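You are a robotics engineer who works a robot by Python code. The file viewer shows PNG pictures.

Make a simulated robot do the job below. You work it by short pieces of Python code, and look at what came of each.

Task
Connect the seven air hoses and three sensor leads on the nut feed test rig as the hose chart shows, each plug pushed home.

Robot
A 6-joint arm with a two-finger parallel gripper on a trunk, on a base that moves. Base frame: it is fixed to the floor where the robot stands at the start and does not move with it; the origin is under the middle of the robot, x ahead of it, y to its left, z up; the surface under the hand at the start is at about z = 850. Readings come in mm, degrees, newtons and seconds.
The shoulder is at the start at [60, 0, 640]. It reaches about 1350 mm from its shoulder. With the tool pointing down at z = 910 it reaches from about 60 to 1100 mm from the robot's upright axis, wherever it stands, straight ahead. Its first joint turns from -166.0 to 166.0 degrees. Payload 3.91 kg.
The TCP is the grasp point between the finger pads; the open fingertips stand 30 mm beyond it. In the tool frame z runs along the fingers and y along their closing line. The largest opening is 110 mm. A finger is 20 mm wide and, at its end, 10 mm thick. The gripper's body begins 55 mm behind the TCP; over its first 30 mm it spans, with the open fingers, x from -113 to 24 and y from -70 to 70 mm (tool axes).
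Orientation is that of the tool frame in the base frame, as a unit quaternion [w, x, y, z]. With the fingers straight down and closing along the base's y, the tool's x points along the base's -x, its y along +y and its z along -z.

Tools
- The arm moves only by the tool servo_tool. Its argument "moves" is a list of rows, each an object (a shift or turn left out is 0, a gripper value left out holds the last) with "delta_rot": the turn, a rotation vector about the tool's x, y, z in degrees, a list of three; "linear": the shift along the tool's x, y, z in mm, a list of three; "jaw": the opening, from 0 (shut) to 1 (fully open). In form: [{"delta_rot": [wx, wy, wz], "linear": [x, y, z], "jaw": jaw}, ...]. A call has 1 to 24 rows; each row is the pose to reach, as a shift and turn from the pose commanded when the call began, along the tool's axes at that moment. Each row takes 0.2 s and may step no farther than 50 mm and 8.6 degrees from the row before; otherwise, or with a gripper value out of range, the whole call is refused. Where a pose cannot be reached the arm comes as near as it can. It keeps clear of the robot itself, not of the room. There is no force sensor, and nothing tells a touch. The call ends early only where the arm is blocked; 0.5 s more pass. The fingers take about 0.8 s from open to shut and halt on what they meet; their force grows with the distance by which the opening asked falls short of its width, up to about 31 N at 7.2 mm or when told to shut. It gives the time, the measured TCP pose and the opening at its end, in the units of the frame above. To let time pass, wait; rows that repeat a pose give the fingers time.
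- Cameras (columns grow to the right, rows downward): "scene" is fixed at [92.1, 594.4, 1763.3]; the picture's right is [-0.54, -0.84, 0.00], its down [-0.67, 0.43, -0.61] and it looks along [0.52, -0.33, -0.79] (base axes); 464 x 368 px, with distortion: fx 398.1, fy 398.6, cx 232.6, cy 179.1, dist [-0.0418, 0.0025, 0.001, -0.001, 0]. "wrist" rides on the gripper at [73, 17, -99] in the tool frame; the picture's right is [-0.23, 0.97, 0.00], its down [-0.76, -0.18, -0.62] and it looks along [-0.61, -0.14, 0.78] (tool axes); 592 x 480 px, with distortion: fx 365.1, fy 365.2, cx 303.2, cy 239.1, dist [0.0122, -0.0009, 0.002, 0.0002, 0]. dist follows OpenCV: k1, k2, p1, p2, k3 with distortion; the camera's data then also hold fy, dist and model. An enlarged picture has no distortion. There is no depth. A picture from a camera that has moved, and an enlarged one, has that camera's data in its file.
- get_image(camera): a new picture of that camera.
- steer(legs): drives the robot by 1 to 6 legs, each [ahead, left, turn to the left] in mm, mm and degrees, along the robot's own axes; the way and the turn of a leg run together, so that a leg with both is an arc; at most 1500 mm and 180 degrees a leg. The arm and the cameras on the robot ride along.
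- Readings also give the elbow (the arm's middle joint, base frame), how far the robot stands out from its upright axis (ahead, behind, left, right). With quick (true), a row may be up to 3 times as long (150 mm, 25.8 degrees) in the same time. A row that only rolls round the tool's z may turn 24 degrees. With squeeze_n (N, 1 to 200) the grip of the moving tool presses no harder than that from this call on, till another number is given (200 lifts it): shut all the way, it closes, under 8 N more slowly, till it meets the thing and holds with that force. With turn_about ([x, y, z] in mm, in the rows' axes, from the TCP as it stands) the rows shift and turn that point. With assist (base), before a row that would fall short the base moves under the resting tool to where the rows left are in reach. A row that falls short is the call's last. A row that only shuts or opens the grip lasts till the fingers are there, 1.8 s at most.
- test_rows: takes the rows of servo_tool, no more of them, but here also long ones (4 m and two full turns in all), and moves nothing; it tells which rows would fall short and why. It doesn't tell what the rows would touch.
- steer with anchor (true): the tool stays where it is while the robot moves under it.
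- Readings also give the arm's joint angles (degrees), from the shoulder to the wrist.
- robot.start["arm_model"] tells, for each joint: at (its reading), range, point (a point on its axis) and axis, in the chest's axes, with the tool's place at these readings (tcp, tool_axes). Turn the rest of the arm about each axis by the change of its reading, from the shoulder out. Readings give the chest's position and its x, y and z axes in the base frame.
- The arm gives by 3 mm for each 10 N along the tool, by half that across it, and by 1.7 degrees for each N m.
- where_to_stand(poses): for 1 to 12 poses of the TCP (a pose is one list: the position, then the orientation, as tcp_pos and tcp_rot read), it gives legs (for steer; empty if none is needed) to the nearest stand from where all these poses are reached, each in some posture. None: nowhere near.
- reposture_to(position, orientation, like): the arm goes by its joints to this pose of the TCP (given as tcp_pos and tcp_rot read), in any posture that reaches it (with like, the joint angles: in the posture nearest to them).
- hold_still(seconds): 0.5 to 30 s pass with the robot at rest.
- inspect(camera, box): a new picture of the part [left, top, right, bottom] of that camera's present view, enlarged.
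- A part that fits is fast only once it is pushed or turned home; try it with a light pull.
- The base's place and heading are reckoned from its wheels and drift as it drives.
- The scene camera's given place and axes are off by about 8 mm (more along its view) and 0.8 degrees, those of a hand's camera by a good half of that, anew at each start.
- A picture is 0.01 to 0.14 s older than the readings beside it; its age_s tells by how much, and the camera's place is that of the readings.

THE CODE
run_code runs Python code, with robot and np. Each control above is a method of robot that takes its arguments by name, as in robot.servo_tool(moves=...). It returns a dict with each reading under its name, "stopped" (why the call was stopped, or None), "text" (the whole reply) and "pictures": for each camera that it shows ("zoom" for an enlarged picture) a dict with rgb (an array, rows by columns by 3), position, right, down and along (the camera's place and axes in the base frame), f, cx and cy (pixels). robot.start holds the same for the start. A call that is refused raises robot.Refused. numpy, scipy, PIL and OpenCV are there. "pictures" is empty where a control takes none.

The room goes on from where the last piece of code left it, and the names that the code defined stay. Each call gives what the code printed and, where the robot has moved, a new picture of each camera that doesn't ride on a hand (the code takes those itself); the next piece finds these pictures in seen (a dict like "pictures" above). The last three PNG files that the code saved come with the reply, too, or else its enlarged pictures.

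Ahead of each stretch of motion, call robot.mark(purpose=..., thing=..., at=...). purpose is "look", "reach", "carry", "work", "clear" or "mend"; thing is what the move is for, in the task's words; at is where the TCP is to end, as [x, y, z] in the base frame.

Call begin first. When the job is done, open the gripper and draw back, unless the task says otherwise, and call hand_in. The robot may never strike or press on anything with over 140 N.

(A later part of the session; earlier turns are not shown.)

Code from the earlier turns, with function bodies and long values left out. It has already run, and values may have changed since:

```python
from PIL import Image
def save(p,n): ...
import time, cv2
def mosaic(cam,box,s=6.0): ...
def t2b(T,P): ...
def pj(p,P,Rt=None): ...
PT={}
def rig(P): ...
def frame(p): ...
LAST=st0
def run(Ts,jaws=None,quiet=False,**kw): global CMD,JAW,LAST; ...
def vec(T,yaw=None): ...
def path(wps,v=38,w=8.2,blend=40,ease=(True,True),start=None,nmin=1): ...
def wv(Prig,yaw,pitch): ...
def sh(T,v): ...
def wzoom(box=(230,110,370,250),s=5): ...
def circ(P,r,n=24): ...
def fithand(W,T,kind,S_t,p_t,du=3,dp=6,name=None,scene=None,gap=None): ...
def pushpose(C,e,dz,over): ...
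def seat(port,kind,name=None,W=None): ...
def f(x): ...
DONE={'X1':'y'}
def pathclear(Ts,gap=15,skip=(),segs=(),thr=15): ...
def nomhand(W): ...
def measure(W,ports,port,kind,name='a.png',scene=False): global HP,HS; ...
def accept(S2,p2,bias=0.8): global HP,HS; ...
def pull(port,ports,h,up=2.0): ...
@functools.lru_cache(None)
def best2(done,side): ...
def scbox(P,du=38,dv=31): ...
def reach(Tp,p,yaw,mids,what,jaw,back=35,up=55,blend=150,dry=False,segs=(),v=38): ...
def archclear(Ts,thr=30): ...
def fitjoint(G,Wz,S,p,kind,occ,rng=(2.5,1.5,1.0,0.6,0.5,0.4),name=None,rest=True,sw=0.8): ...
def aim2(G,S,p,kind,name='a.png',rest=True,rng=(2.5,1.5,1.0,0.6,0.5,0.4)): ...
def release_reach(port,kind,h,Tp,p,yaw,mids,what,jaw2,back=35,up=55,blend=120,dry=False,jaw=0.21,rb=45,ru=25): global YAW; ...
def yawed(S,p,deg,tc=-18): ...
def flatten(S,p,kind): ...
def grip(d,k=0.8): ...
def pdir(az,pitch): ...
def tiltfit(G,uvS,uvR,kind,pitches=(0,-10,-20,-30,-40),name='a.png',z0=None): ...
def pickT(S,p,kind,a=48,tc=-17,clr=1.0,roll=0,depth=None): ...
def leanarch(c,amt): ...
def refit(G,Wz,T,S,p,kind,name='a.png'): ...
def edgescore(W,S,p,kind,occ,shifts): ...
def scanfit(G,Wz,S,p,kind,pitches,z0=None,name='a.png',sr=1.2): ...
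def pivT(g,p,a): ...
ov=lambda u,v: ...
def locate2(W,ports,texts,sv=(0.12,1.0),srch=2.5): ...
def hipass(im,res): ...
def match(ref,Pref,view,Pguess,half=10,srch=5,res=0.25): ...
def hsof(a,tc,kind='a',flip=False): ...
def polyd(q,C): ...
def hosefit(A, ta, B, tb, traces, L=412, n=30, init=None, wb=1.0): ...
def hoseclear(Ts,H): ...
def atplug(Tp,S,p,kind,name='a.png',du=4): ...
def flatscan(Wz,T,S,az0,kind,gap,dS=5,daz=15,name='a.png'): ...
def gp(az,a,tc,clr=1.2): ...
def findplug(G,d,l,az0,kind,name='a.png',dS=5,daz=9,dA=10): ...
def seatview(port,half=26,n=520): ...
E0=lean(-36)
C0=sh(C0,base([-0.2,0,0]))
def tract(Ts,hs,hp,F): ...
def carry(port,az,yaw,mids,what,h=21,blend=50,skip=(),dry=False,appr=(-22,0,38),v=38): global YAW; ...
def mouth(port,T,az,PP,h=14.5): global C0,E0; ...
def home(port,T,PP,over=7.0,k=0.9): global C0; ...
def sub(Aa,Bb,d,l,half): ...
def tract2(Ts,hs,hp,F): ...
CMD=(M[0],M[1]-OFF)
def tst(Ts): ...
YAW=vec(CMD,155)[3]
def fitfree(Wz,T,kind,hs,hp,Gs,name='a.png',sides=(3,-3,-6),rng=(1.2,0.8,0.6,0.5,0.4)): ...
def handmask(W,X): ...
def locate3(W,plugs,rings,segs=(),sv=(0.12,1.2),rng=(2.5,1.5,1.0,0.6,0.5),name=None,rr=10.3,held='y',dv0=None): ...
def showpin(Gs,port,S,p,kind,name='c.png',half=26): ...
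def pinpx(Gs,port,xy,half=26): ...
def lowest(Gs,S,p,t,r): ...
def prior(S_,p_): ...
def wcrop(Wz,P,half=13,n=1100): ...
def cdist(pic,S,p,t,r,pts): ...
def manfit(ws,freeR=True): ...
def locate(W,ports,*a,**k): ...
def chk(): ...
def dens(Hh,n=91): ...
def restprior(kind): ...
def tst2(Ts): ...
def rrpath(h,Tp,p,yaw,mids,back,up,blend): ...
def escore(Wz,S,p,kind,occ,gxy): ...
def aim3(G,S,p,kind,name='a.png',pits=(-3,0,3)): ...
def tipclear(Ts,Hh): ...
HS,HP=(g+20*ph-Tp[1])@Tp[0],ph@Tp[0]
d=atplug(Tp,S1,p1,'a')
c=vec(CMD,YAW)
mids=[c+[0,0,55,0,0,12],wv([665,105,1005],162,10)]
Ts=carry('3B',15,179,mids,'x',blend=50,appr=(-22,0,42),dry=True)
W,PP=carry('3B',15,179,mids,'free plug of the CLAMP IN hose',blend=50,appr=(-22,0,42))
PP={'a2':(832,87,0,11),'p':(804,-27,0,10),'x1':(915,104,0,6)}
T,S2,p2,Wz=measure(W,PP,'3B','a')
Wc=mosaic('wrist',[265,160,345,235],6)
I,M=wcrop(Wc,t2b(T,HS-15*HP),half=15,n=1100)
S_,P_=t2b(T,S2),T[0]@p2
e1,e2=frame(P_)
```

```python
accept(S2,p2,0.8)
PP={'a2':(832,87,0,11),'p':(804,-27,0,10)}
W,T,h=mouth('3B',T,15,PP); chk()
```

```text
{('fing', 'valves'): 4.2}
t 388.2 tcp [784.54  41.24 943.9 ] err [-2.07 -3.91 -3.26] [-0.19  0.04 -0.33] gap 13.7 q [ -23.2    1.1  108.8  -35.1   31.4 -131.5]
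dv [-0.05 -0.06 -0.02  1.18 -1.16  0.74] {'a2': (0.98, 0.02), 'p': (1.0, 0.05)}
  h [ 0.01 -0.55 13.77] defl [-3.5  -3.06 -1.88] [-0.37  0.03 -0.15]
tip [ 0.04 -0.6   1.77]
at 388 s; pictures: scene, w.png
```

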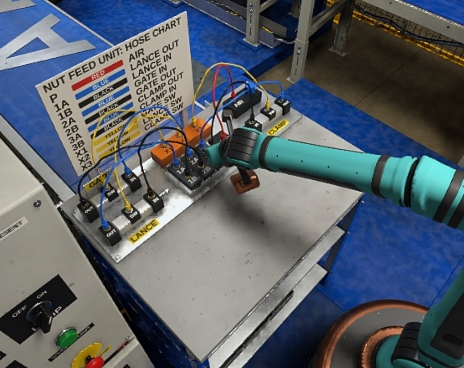

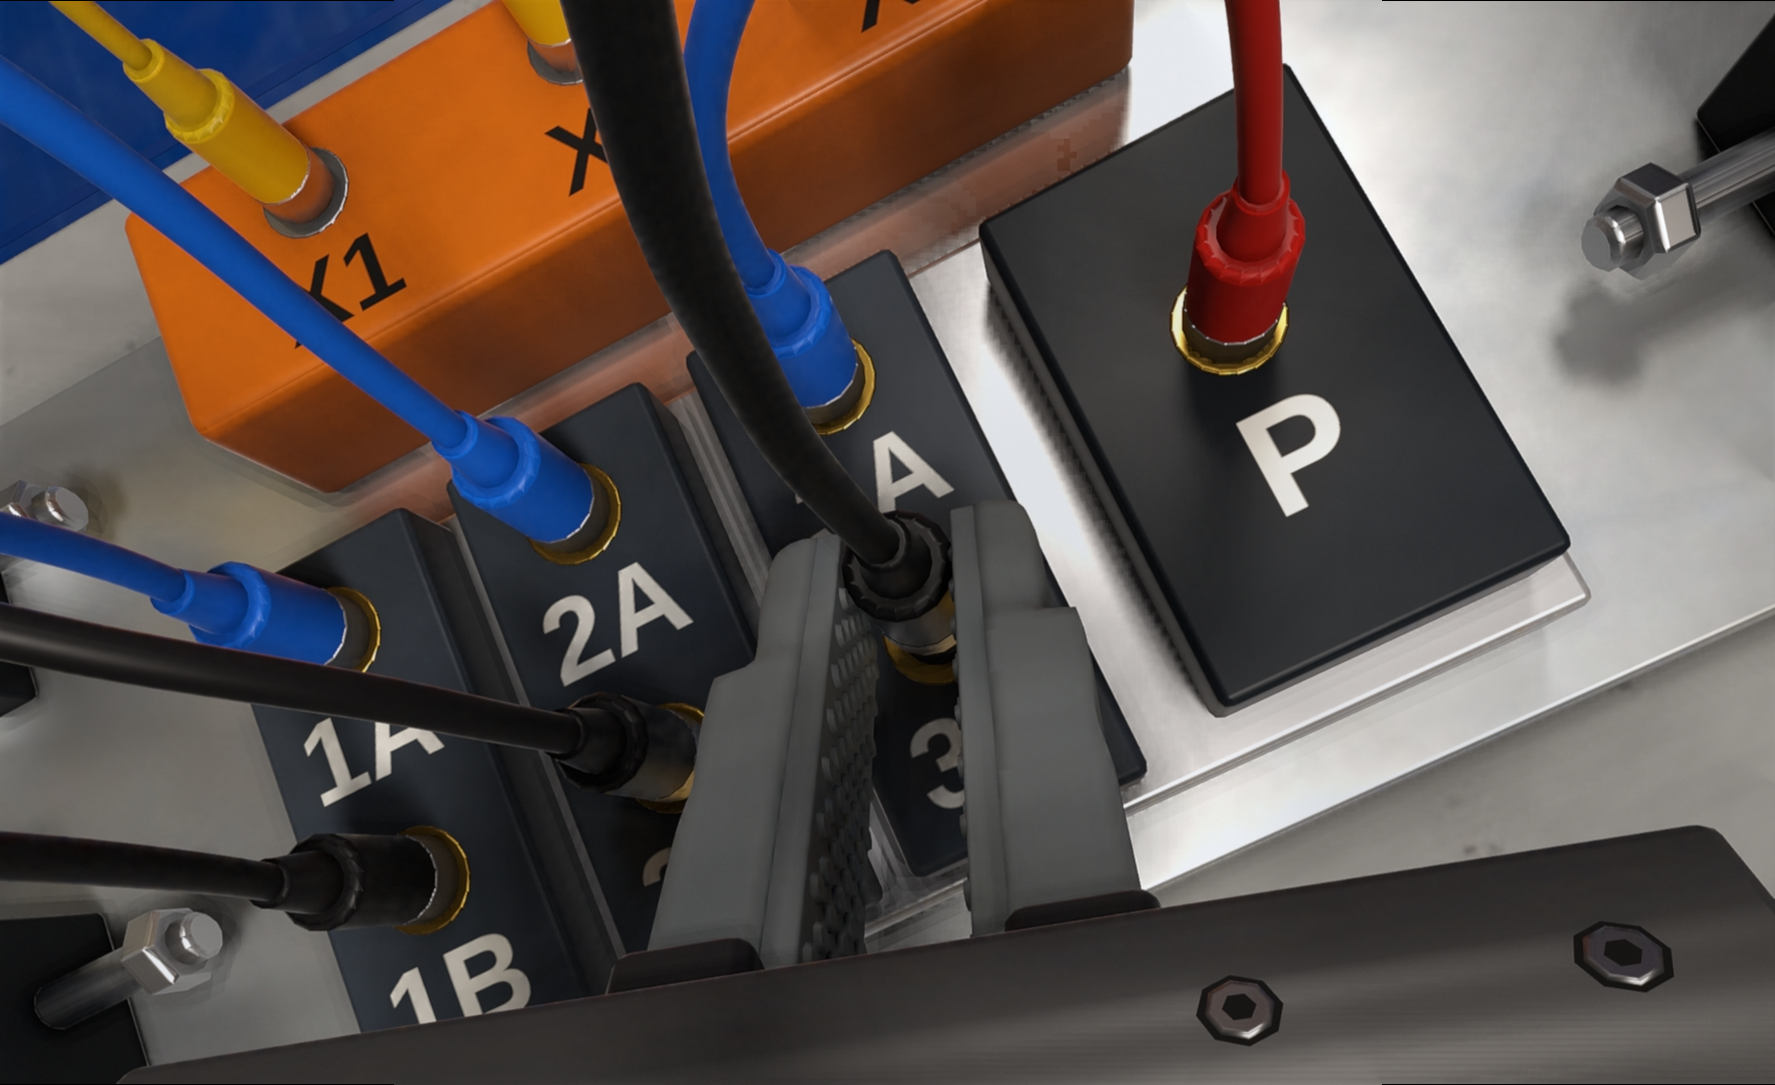

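```python
W,T,h=home('3B',T,PP); chk()
Wc=mosaic('wrist',[265,160,345,235],6); Wc['dv']=W['dv']; I,M=wcrop(Wc,t2b(T,HS-15*HP),half=15,n=800); Image.fromarray(I).save('b.png')
```

```text
t 389.7 tcp [783.9   42.84 930.4 ] err [-4.58 -2.21  4.02] [-0.26  0.03 -0.28] gap 13.7 q [ -23.2    1.7  109.6  -36.    30.4 -130.3]
dv [-0.03 -0.01  0.    0.79 -0.35 -1.29] {'a2': (0.98, 0.09), 'p': (1.0, 0.05)}
  h [-0.45 -0.03  0.22] defl [-5.73 -2.44  5.42] [-0.52  0.09 -0.25]
at 390 s; pictures: scene, w.png, b.png
```

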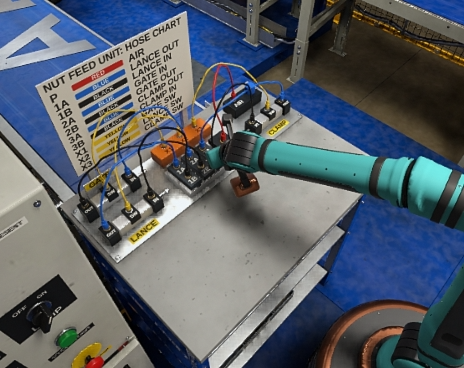

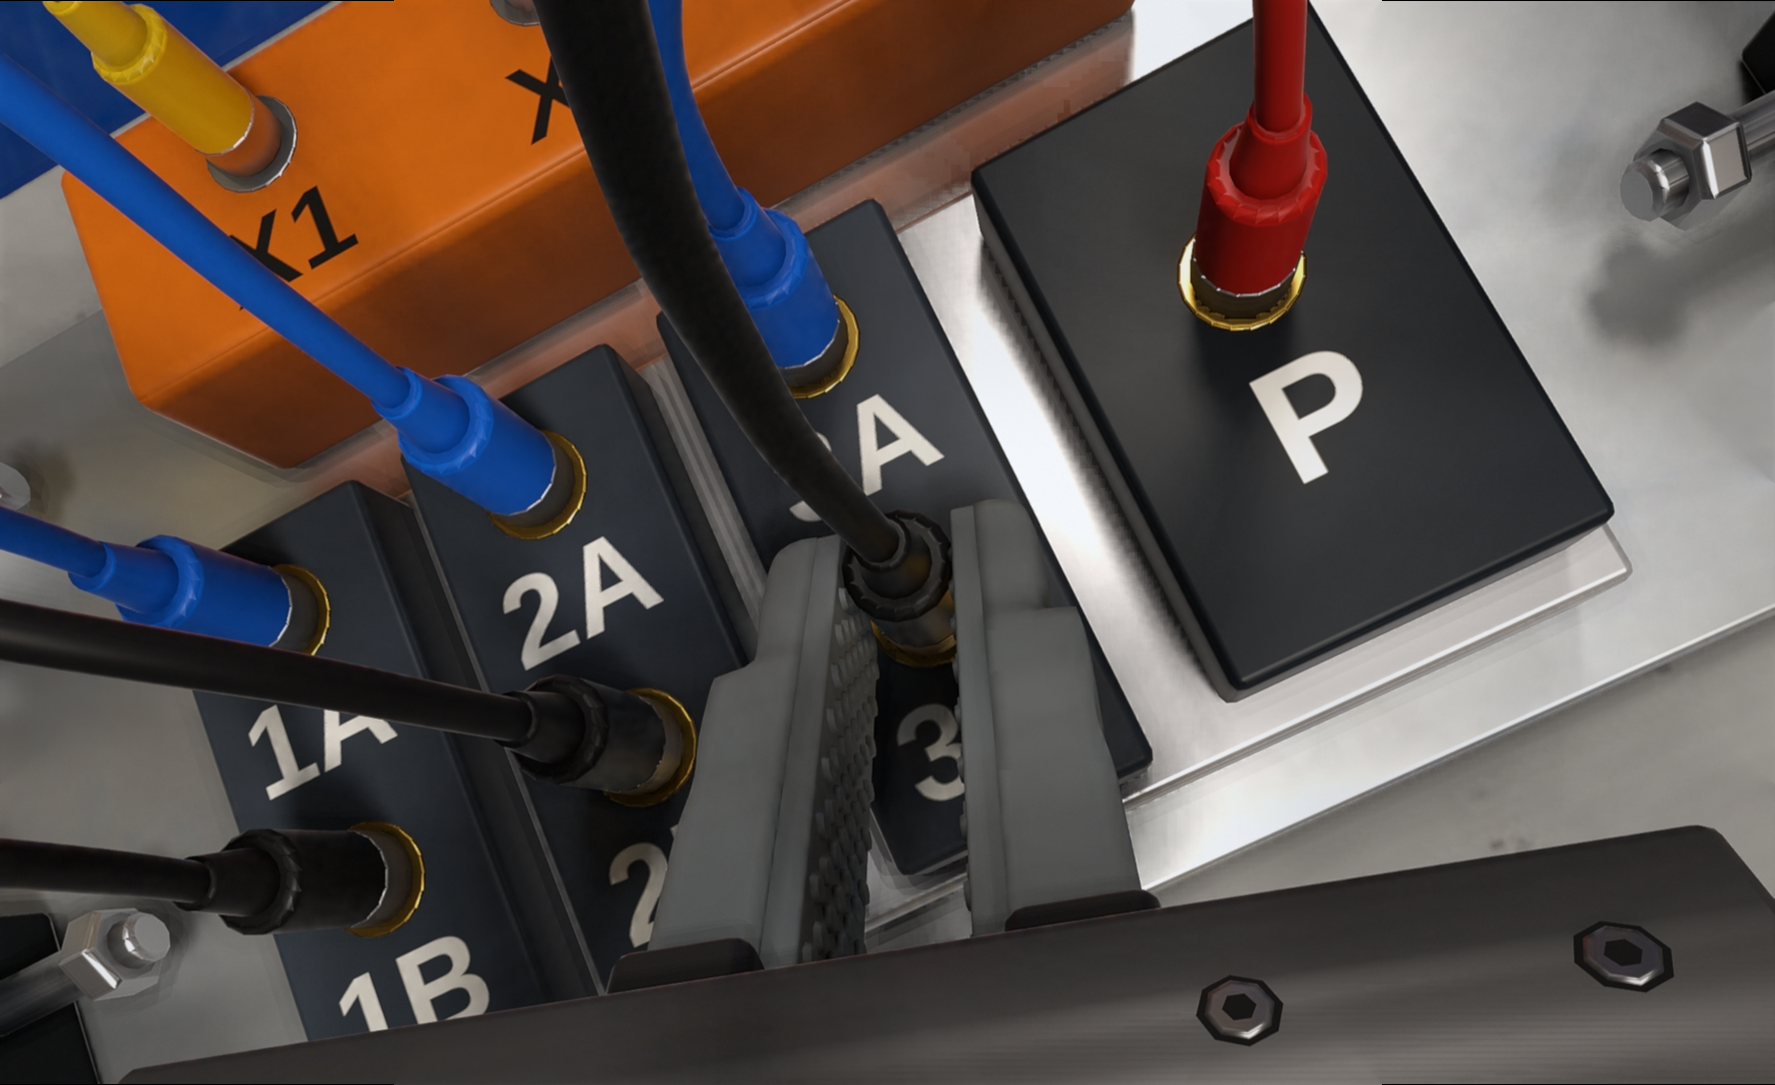

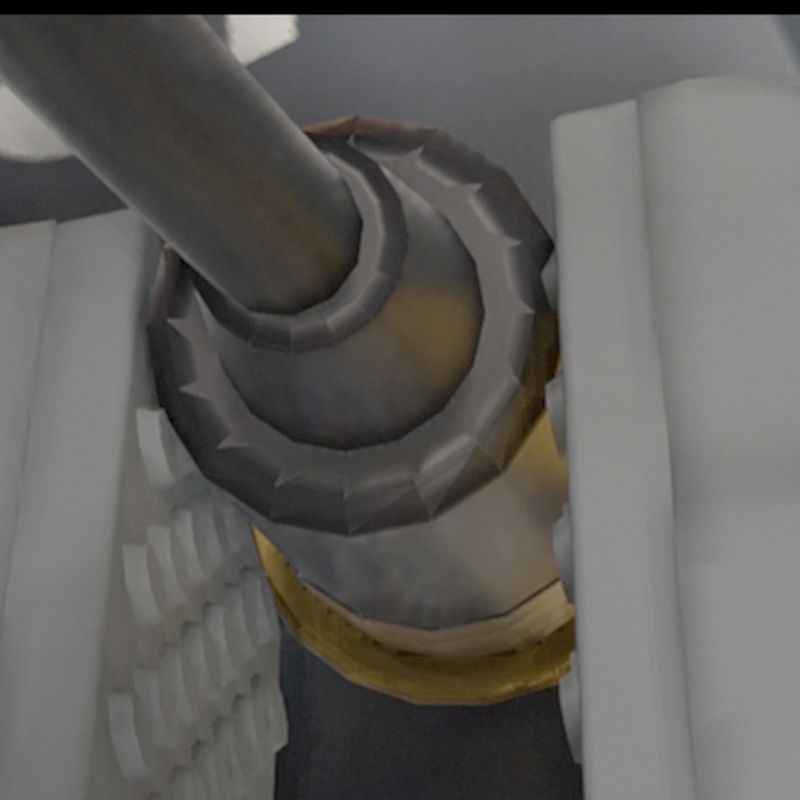

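```python
W,T,h2=pull('3B',PP,h[2]); chk()
Cz=pushpose(C0,E0,-h2[2],0); b=-Cz[0][:,2]; y0=vec(Cz,YAW); w1=y0.copy(); w1[:3]+=b*45+[0,0,20]
Ts,V=path([w1,wv([610,40,1040],179,32)],start=y0,blend=40)
pathclear(Ts,45,skip=('3B',)); archclear(Ts); print(tst(Ts)); print(np.hstack([rig(V[:,:3]),V[:,3:]]).round())
```

```text
t 390.4 tcp [784.24  42.96 930.6 ] err [-1.9  -2.71 -4.99] [-0.22  0.61 -0.33] gap 13.7 q [ -23.2    1.6  109.4  -35.3   31.  -130.9]
dv [-0.04 -0.03  0.01  1.02 -0.65 -0.19] {'a2': (0.98, 0.05), 'p': (1.0, 0.05)}
  h [-0.35 -0.05  0.15] defl [-2.97 -3.15 -3.67] [-0.38  0.6  -0.3 ]
7 rows {('fing', 'plug 2B'): (4.5, 0)} joint margin [139.  70.  37. 130.  60.  23.] min|J5| 32.0 max step [1. 3. 1. 4. 5. 4.]
arches {'2B': (18, 0)}
every row is in reach
[[ 777.   48.  950.  179.   -0.   46.]
 [ 754.   52.  979.  179.   -0.   45.]
 [ 721.   50.  998.  179.   -0.   43.]
 [ 686.   47. 1011.  179.   -0.   39.]
 [ 651.   44. 1025.  179.   -0.   36.]
 [ 624.   41. 1035.  179.   -0.   33.]
 [ 610.   40. 1040.  179.    0.   32.]]
at 390 s; pictures: scene, w.png
```

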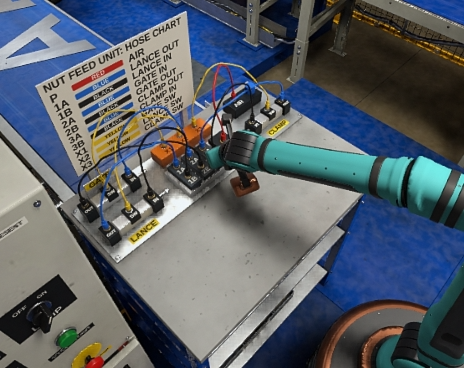

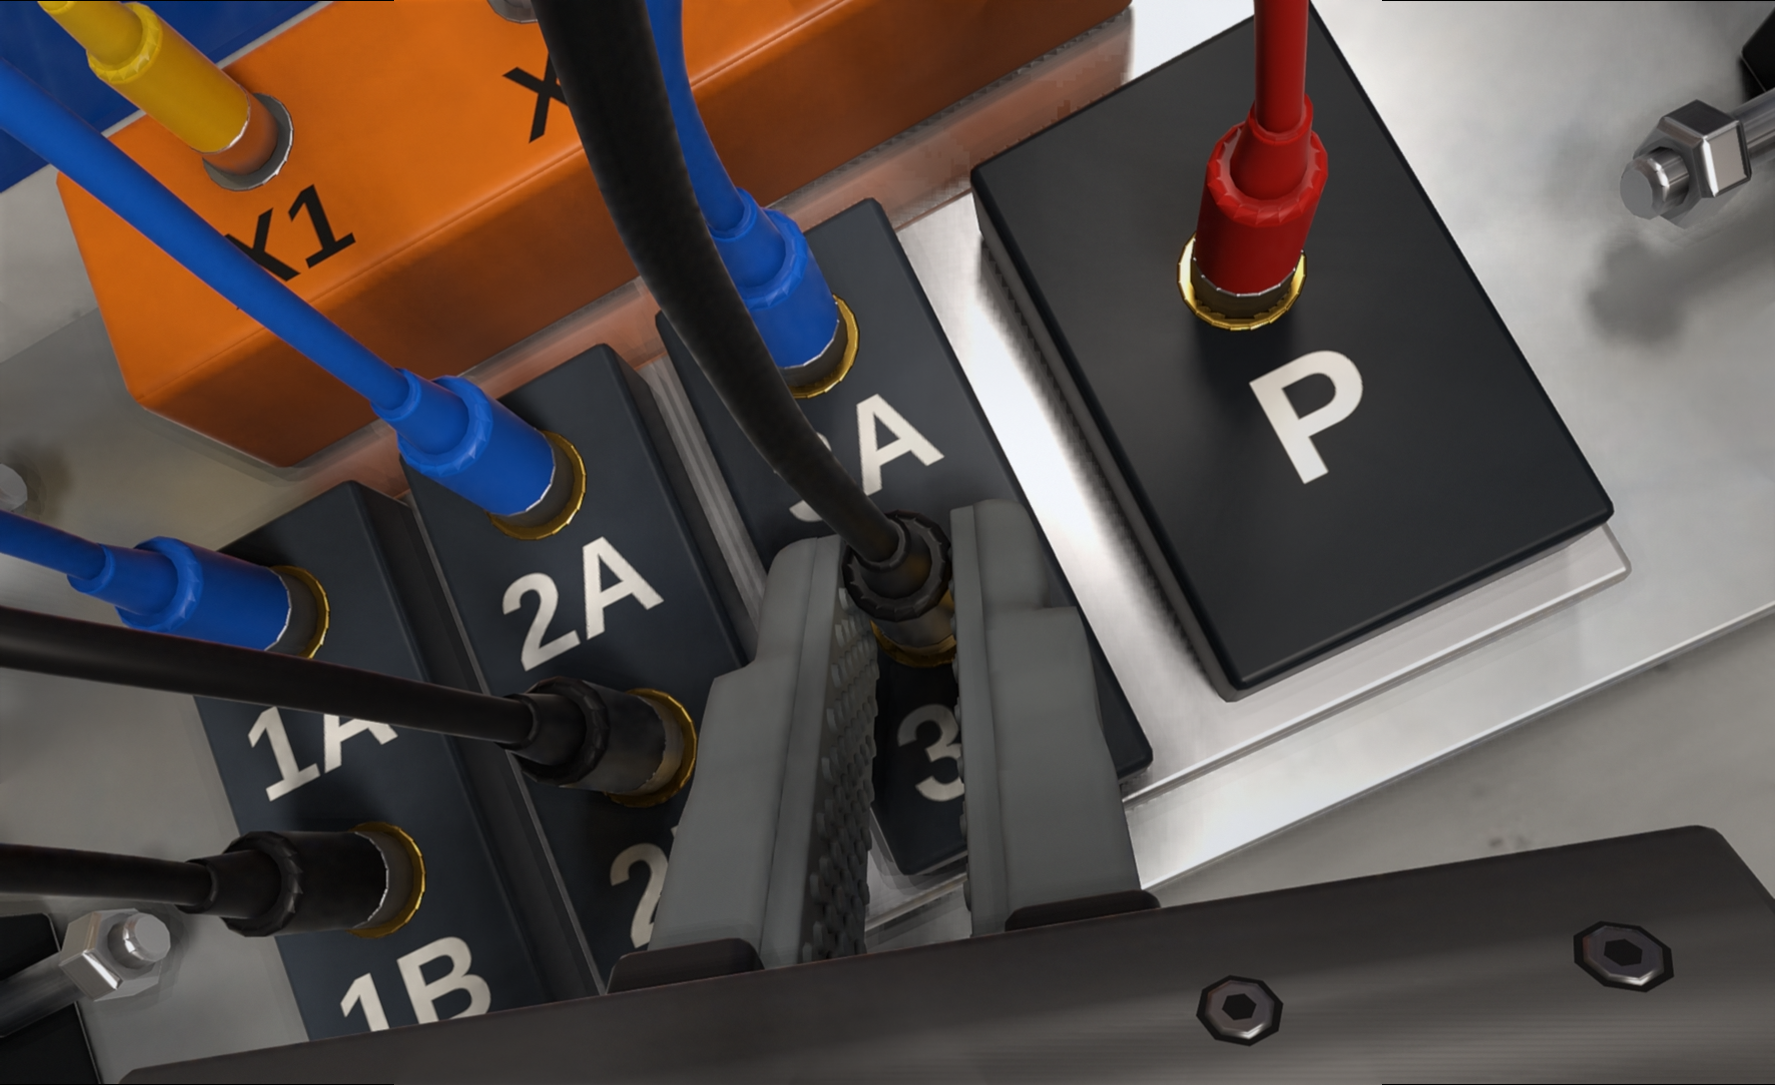

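```python
TT=[Cz,Cz,sh(Cz,b*5+[0,0,1.5])]+Ts; js=[0.0,0.21,0.21,0.21,0.21,0.45,0.7,1.0,1.0,1.0]
robot.mark(purpose='clear',thing='plug in 3B',at=[float(x) for x in Ts[-1][1]])
run(TT,js); chk(); DONE['3B']='a'
names=['P','AIR','1A','LOUT','1B','LIN','2A','GIN','2B','GOUT','3A','COUT','3B','CIN','X1','GSW','X2','LSW','X3','CSW']
tiles=[cv2.resize(seatview(k),(390,390),interpolation=cv2.INTER_AREA) for k in names]
Image.fromarray(np.vstack([np.hstack(tiles[i:i+4]) for i in range(0,12,4)])).save('a.png')
Image.fromarray(np.vstack([np.hstack(tiles[i:i+4]) for i in range(12,20,4)])).save('b.png')
save(mosaic('scene',[20,5,330,275],5),'c.png')
```

```text
t 393.8 tcp [ 608.86   37.96 1038.1 ] err [-1.14 -2.04 -1.9 ] [ 0.11  0.18 -0.05] gap 109.6 q [ -24.   -14.   110.1  -15.6   55.4 -149.3]
at 394 s; pictures: scene, a.png, b.png, c.png
```

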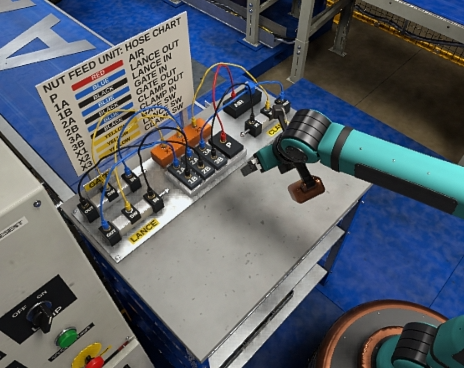

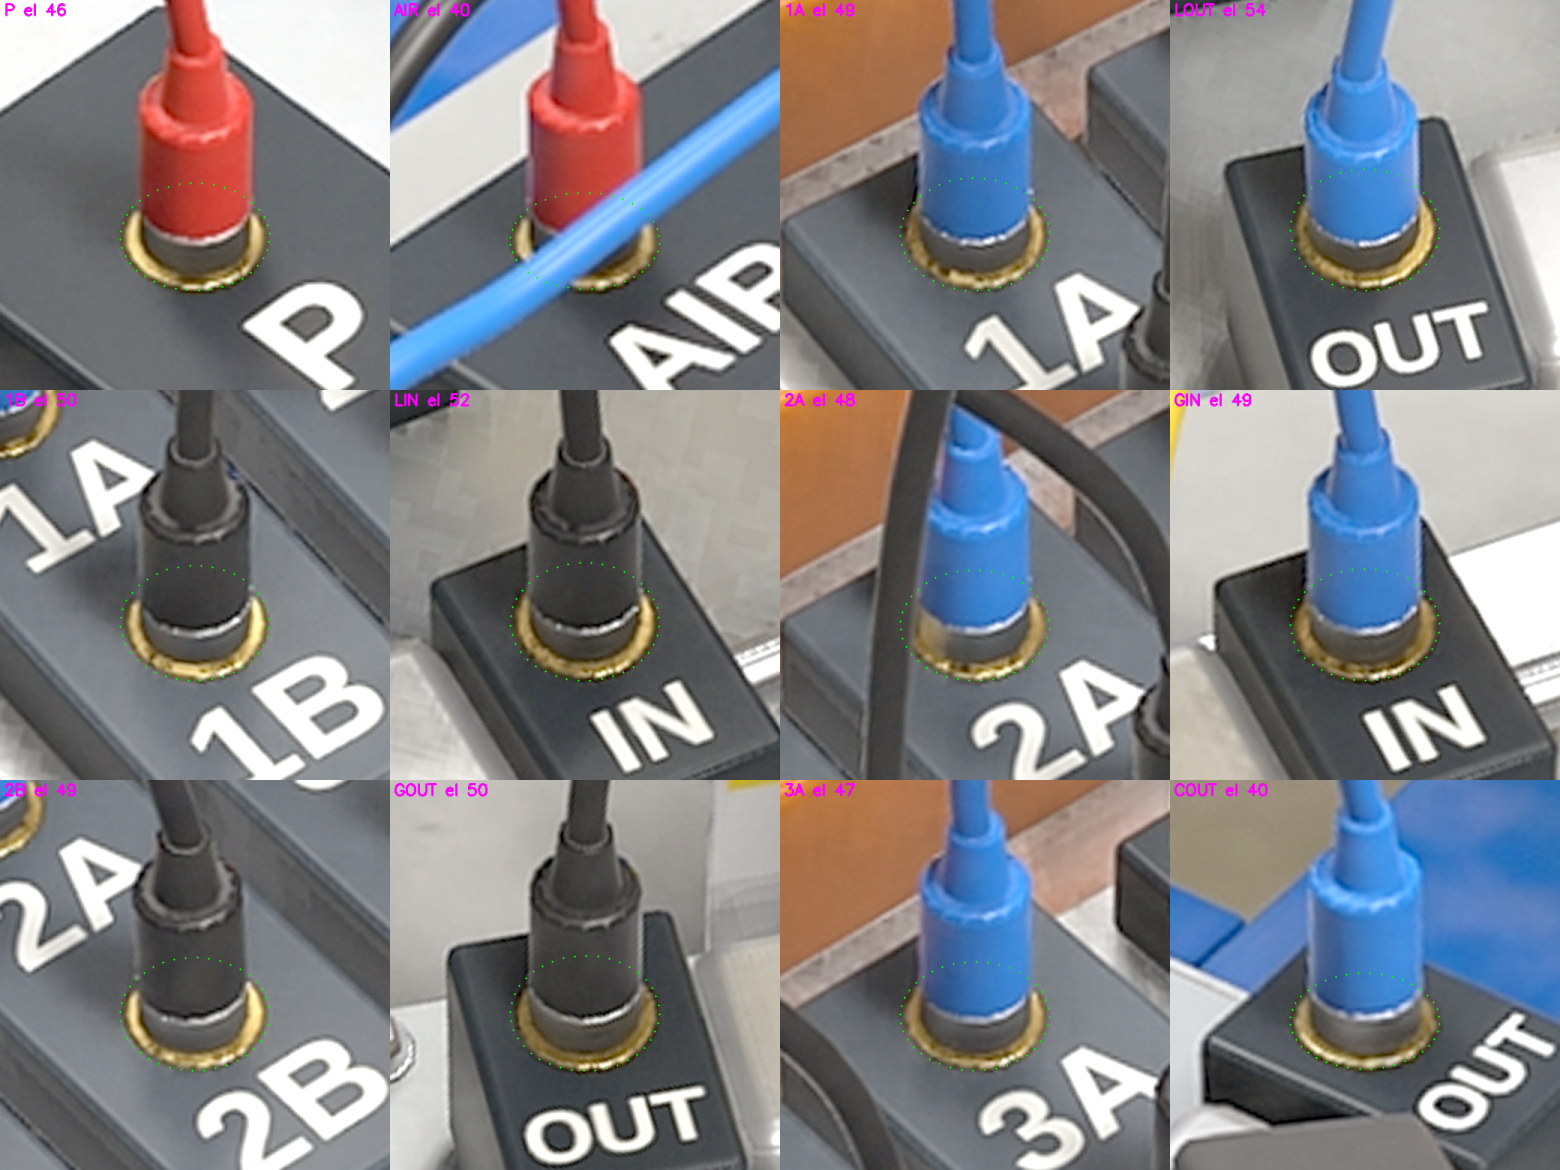

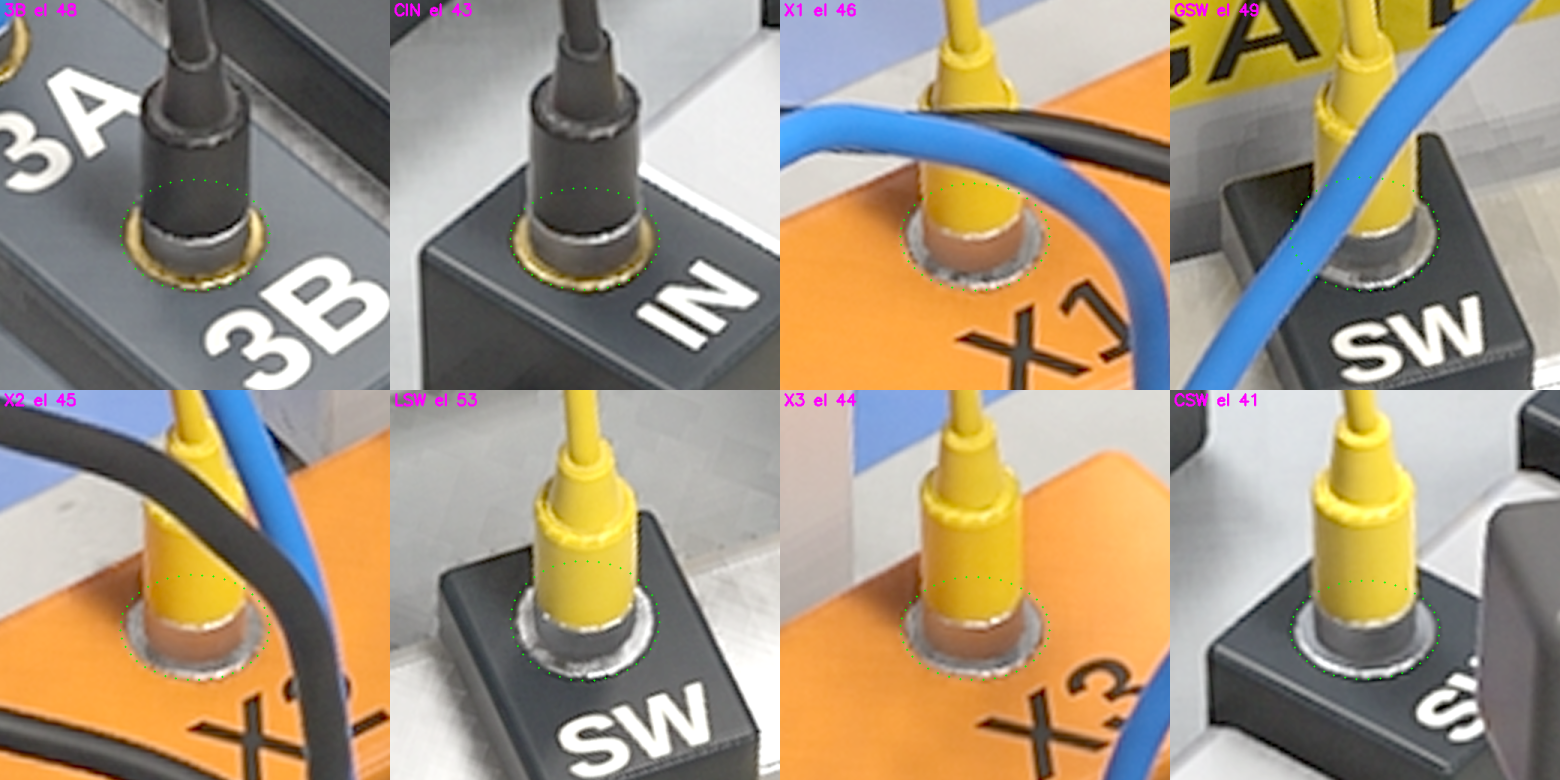

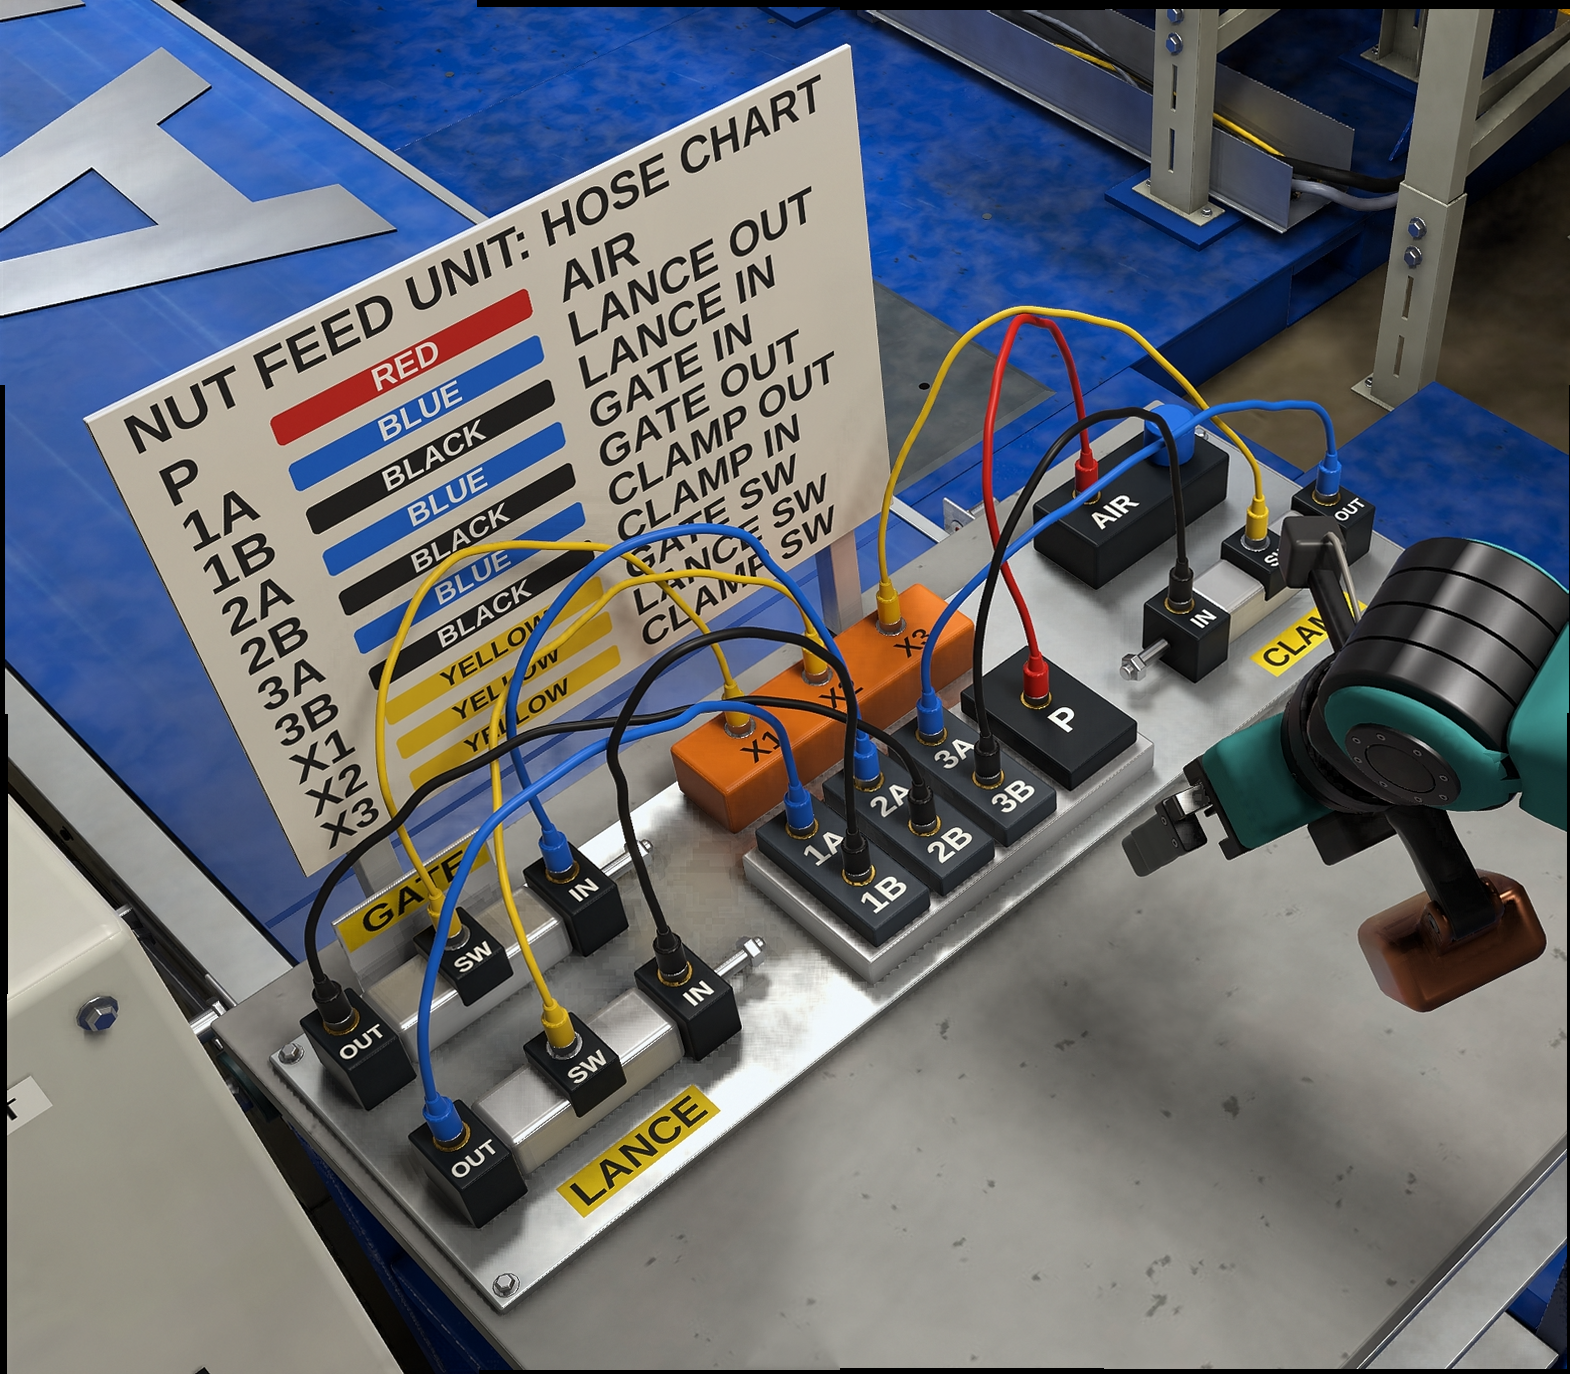

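Request:
hand_in()

```text
Handed in.
```

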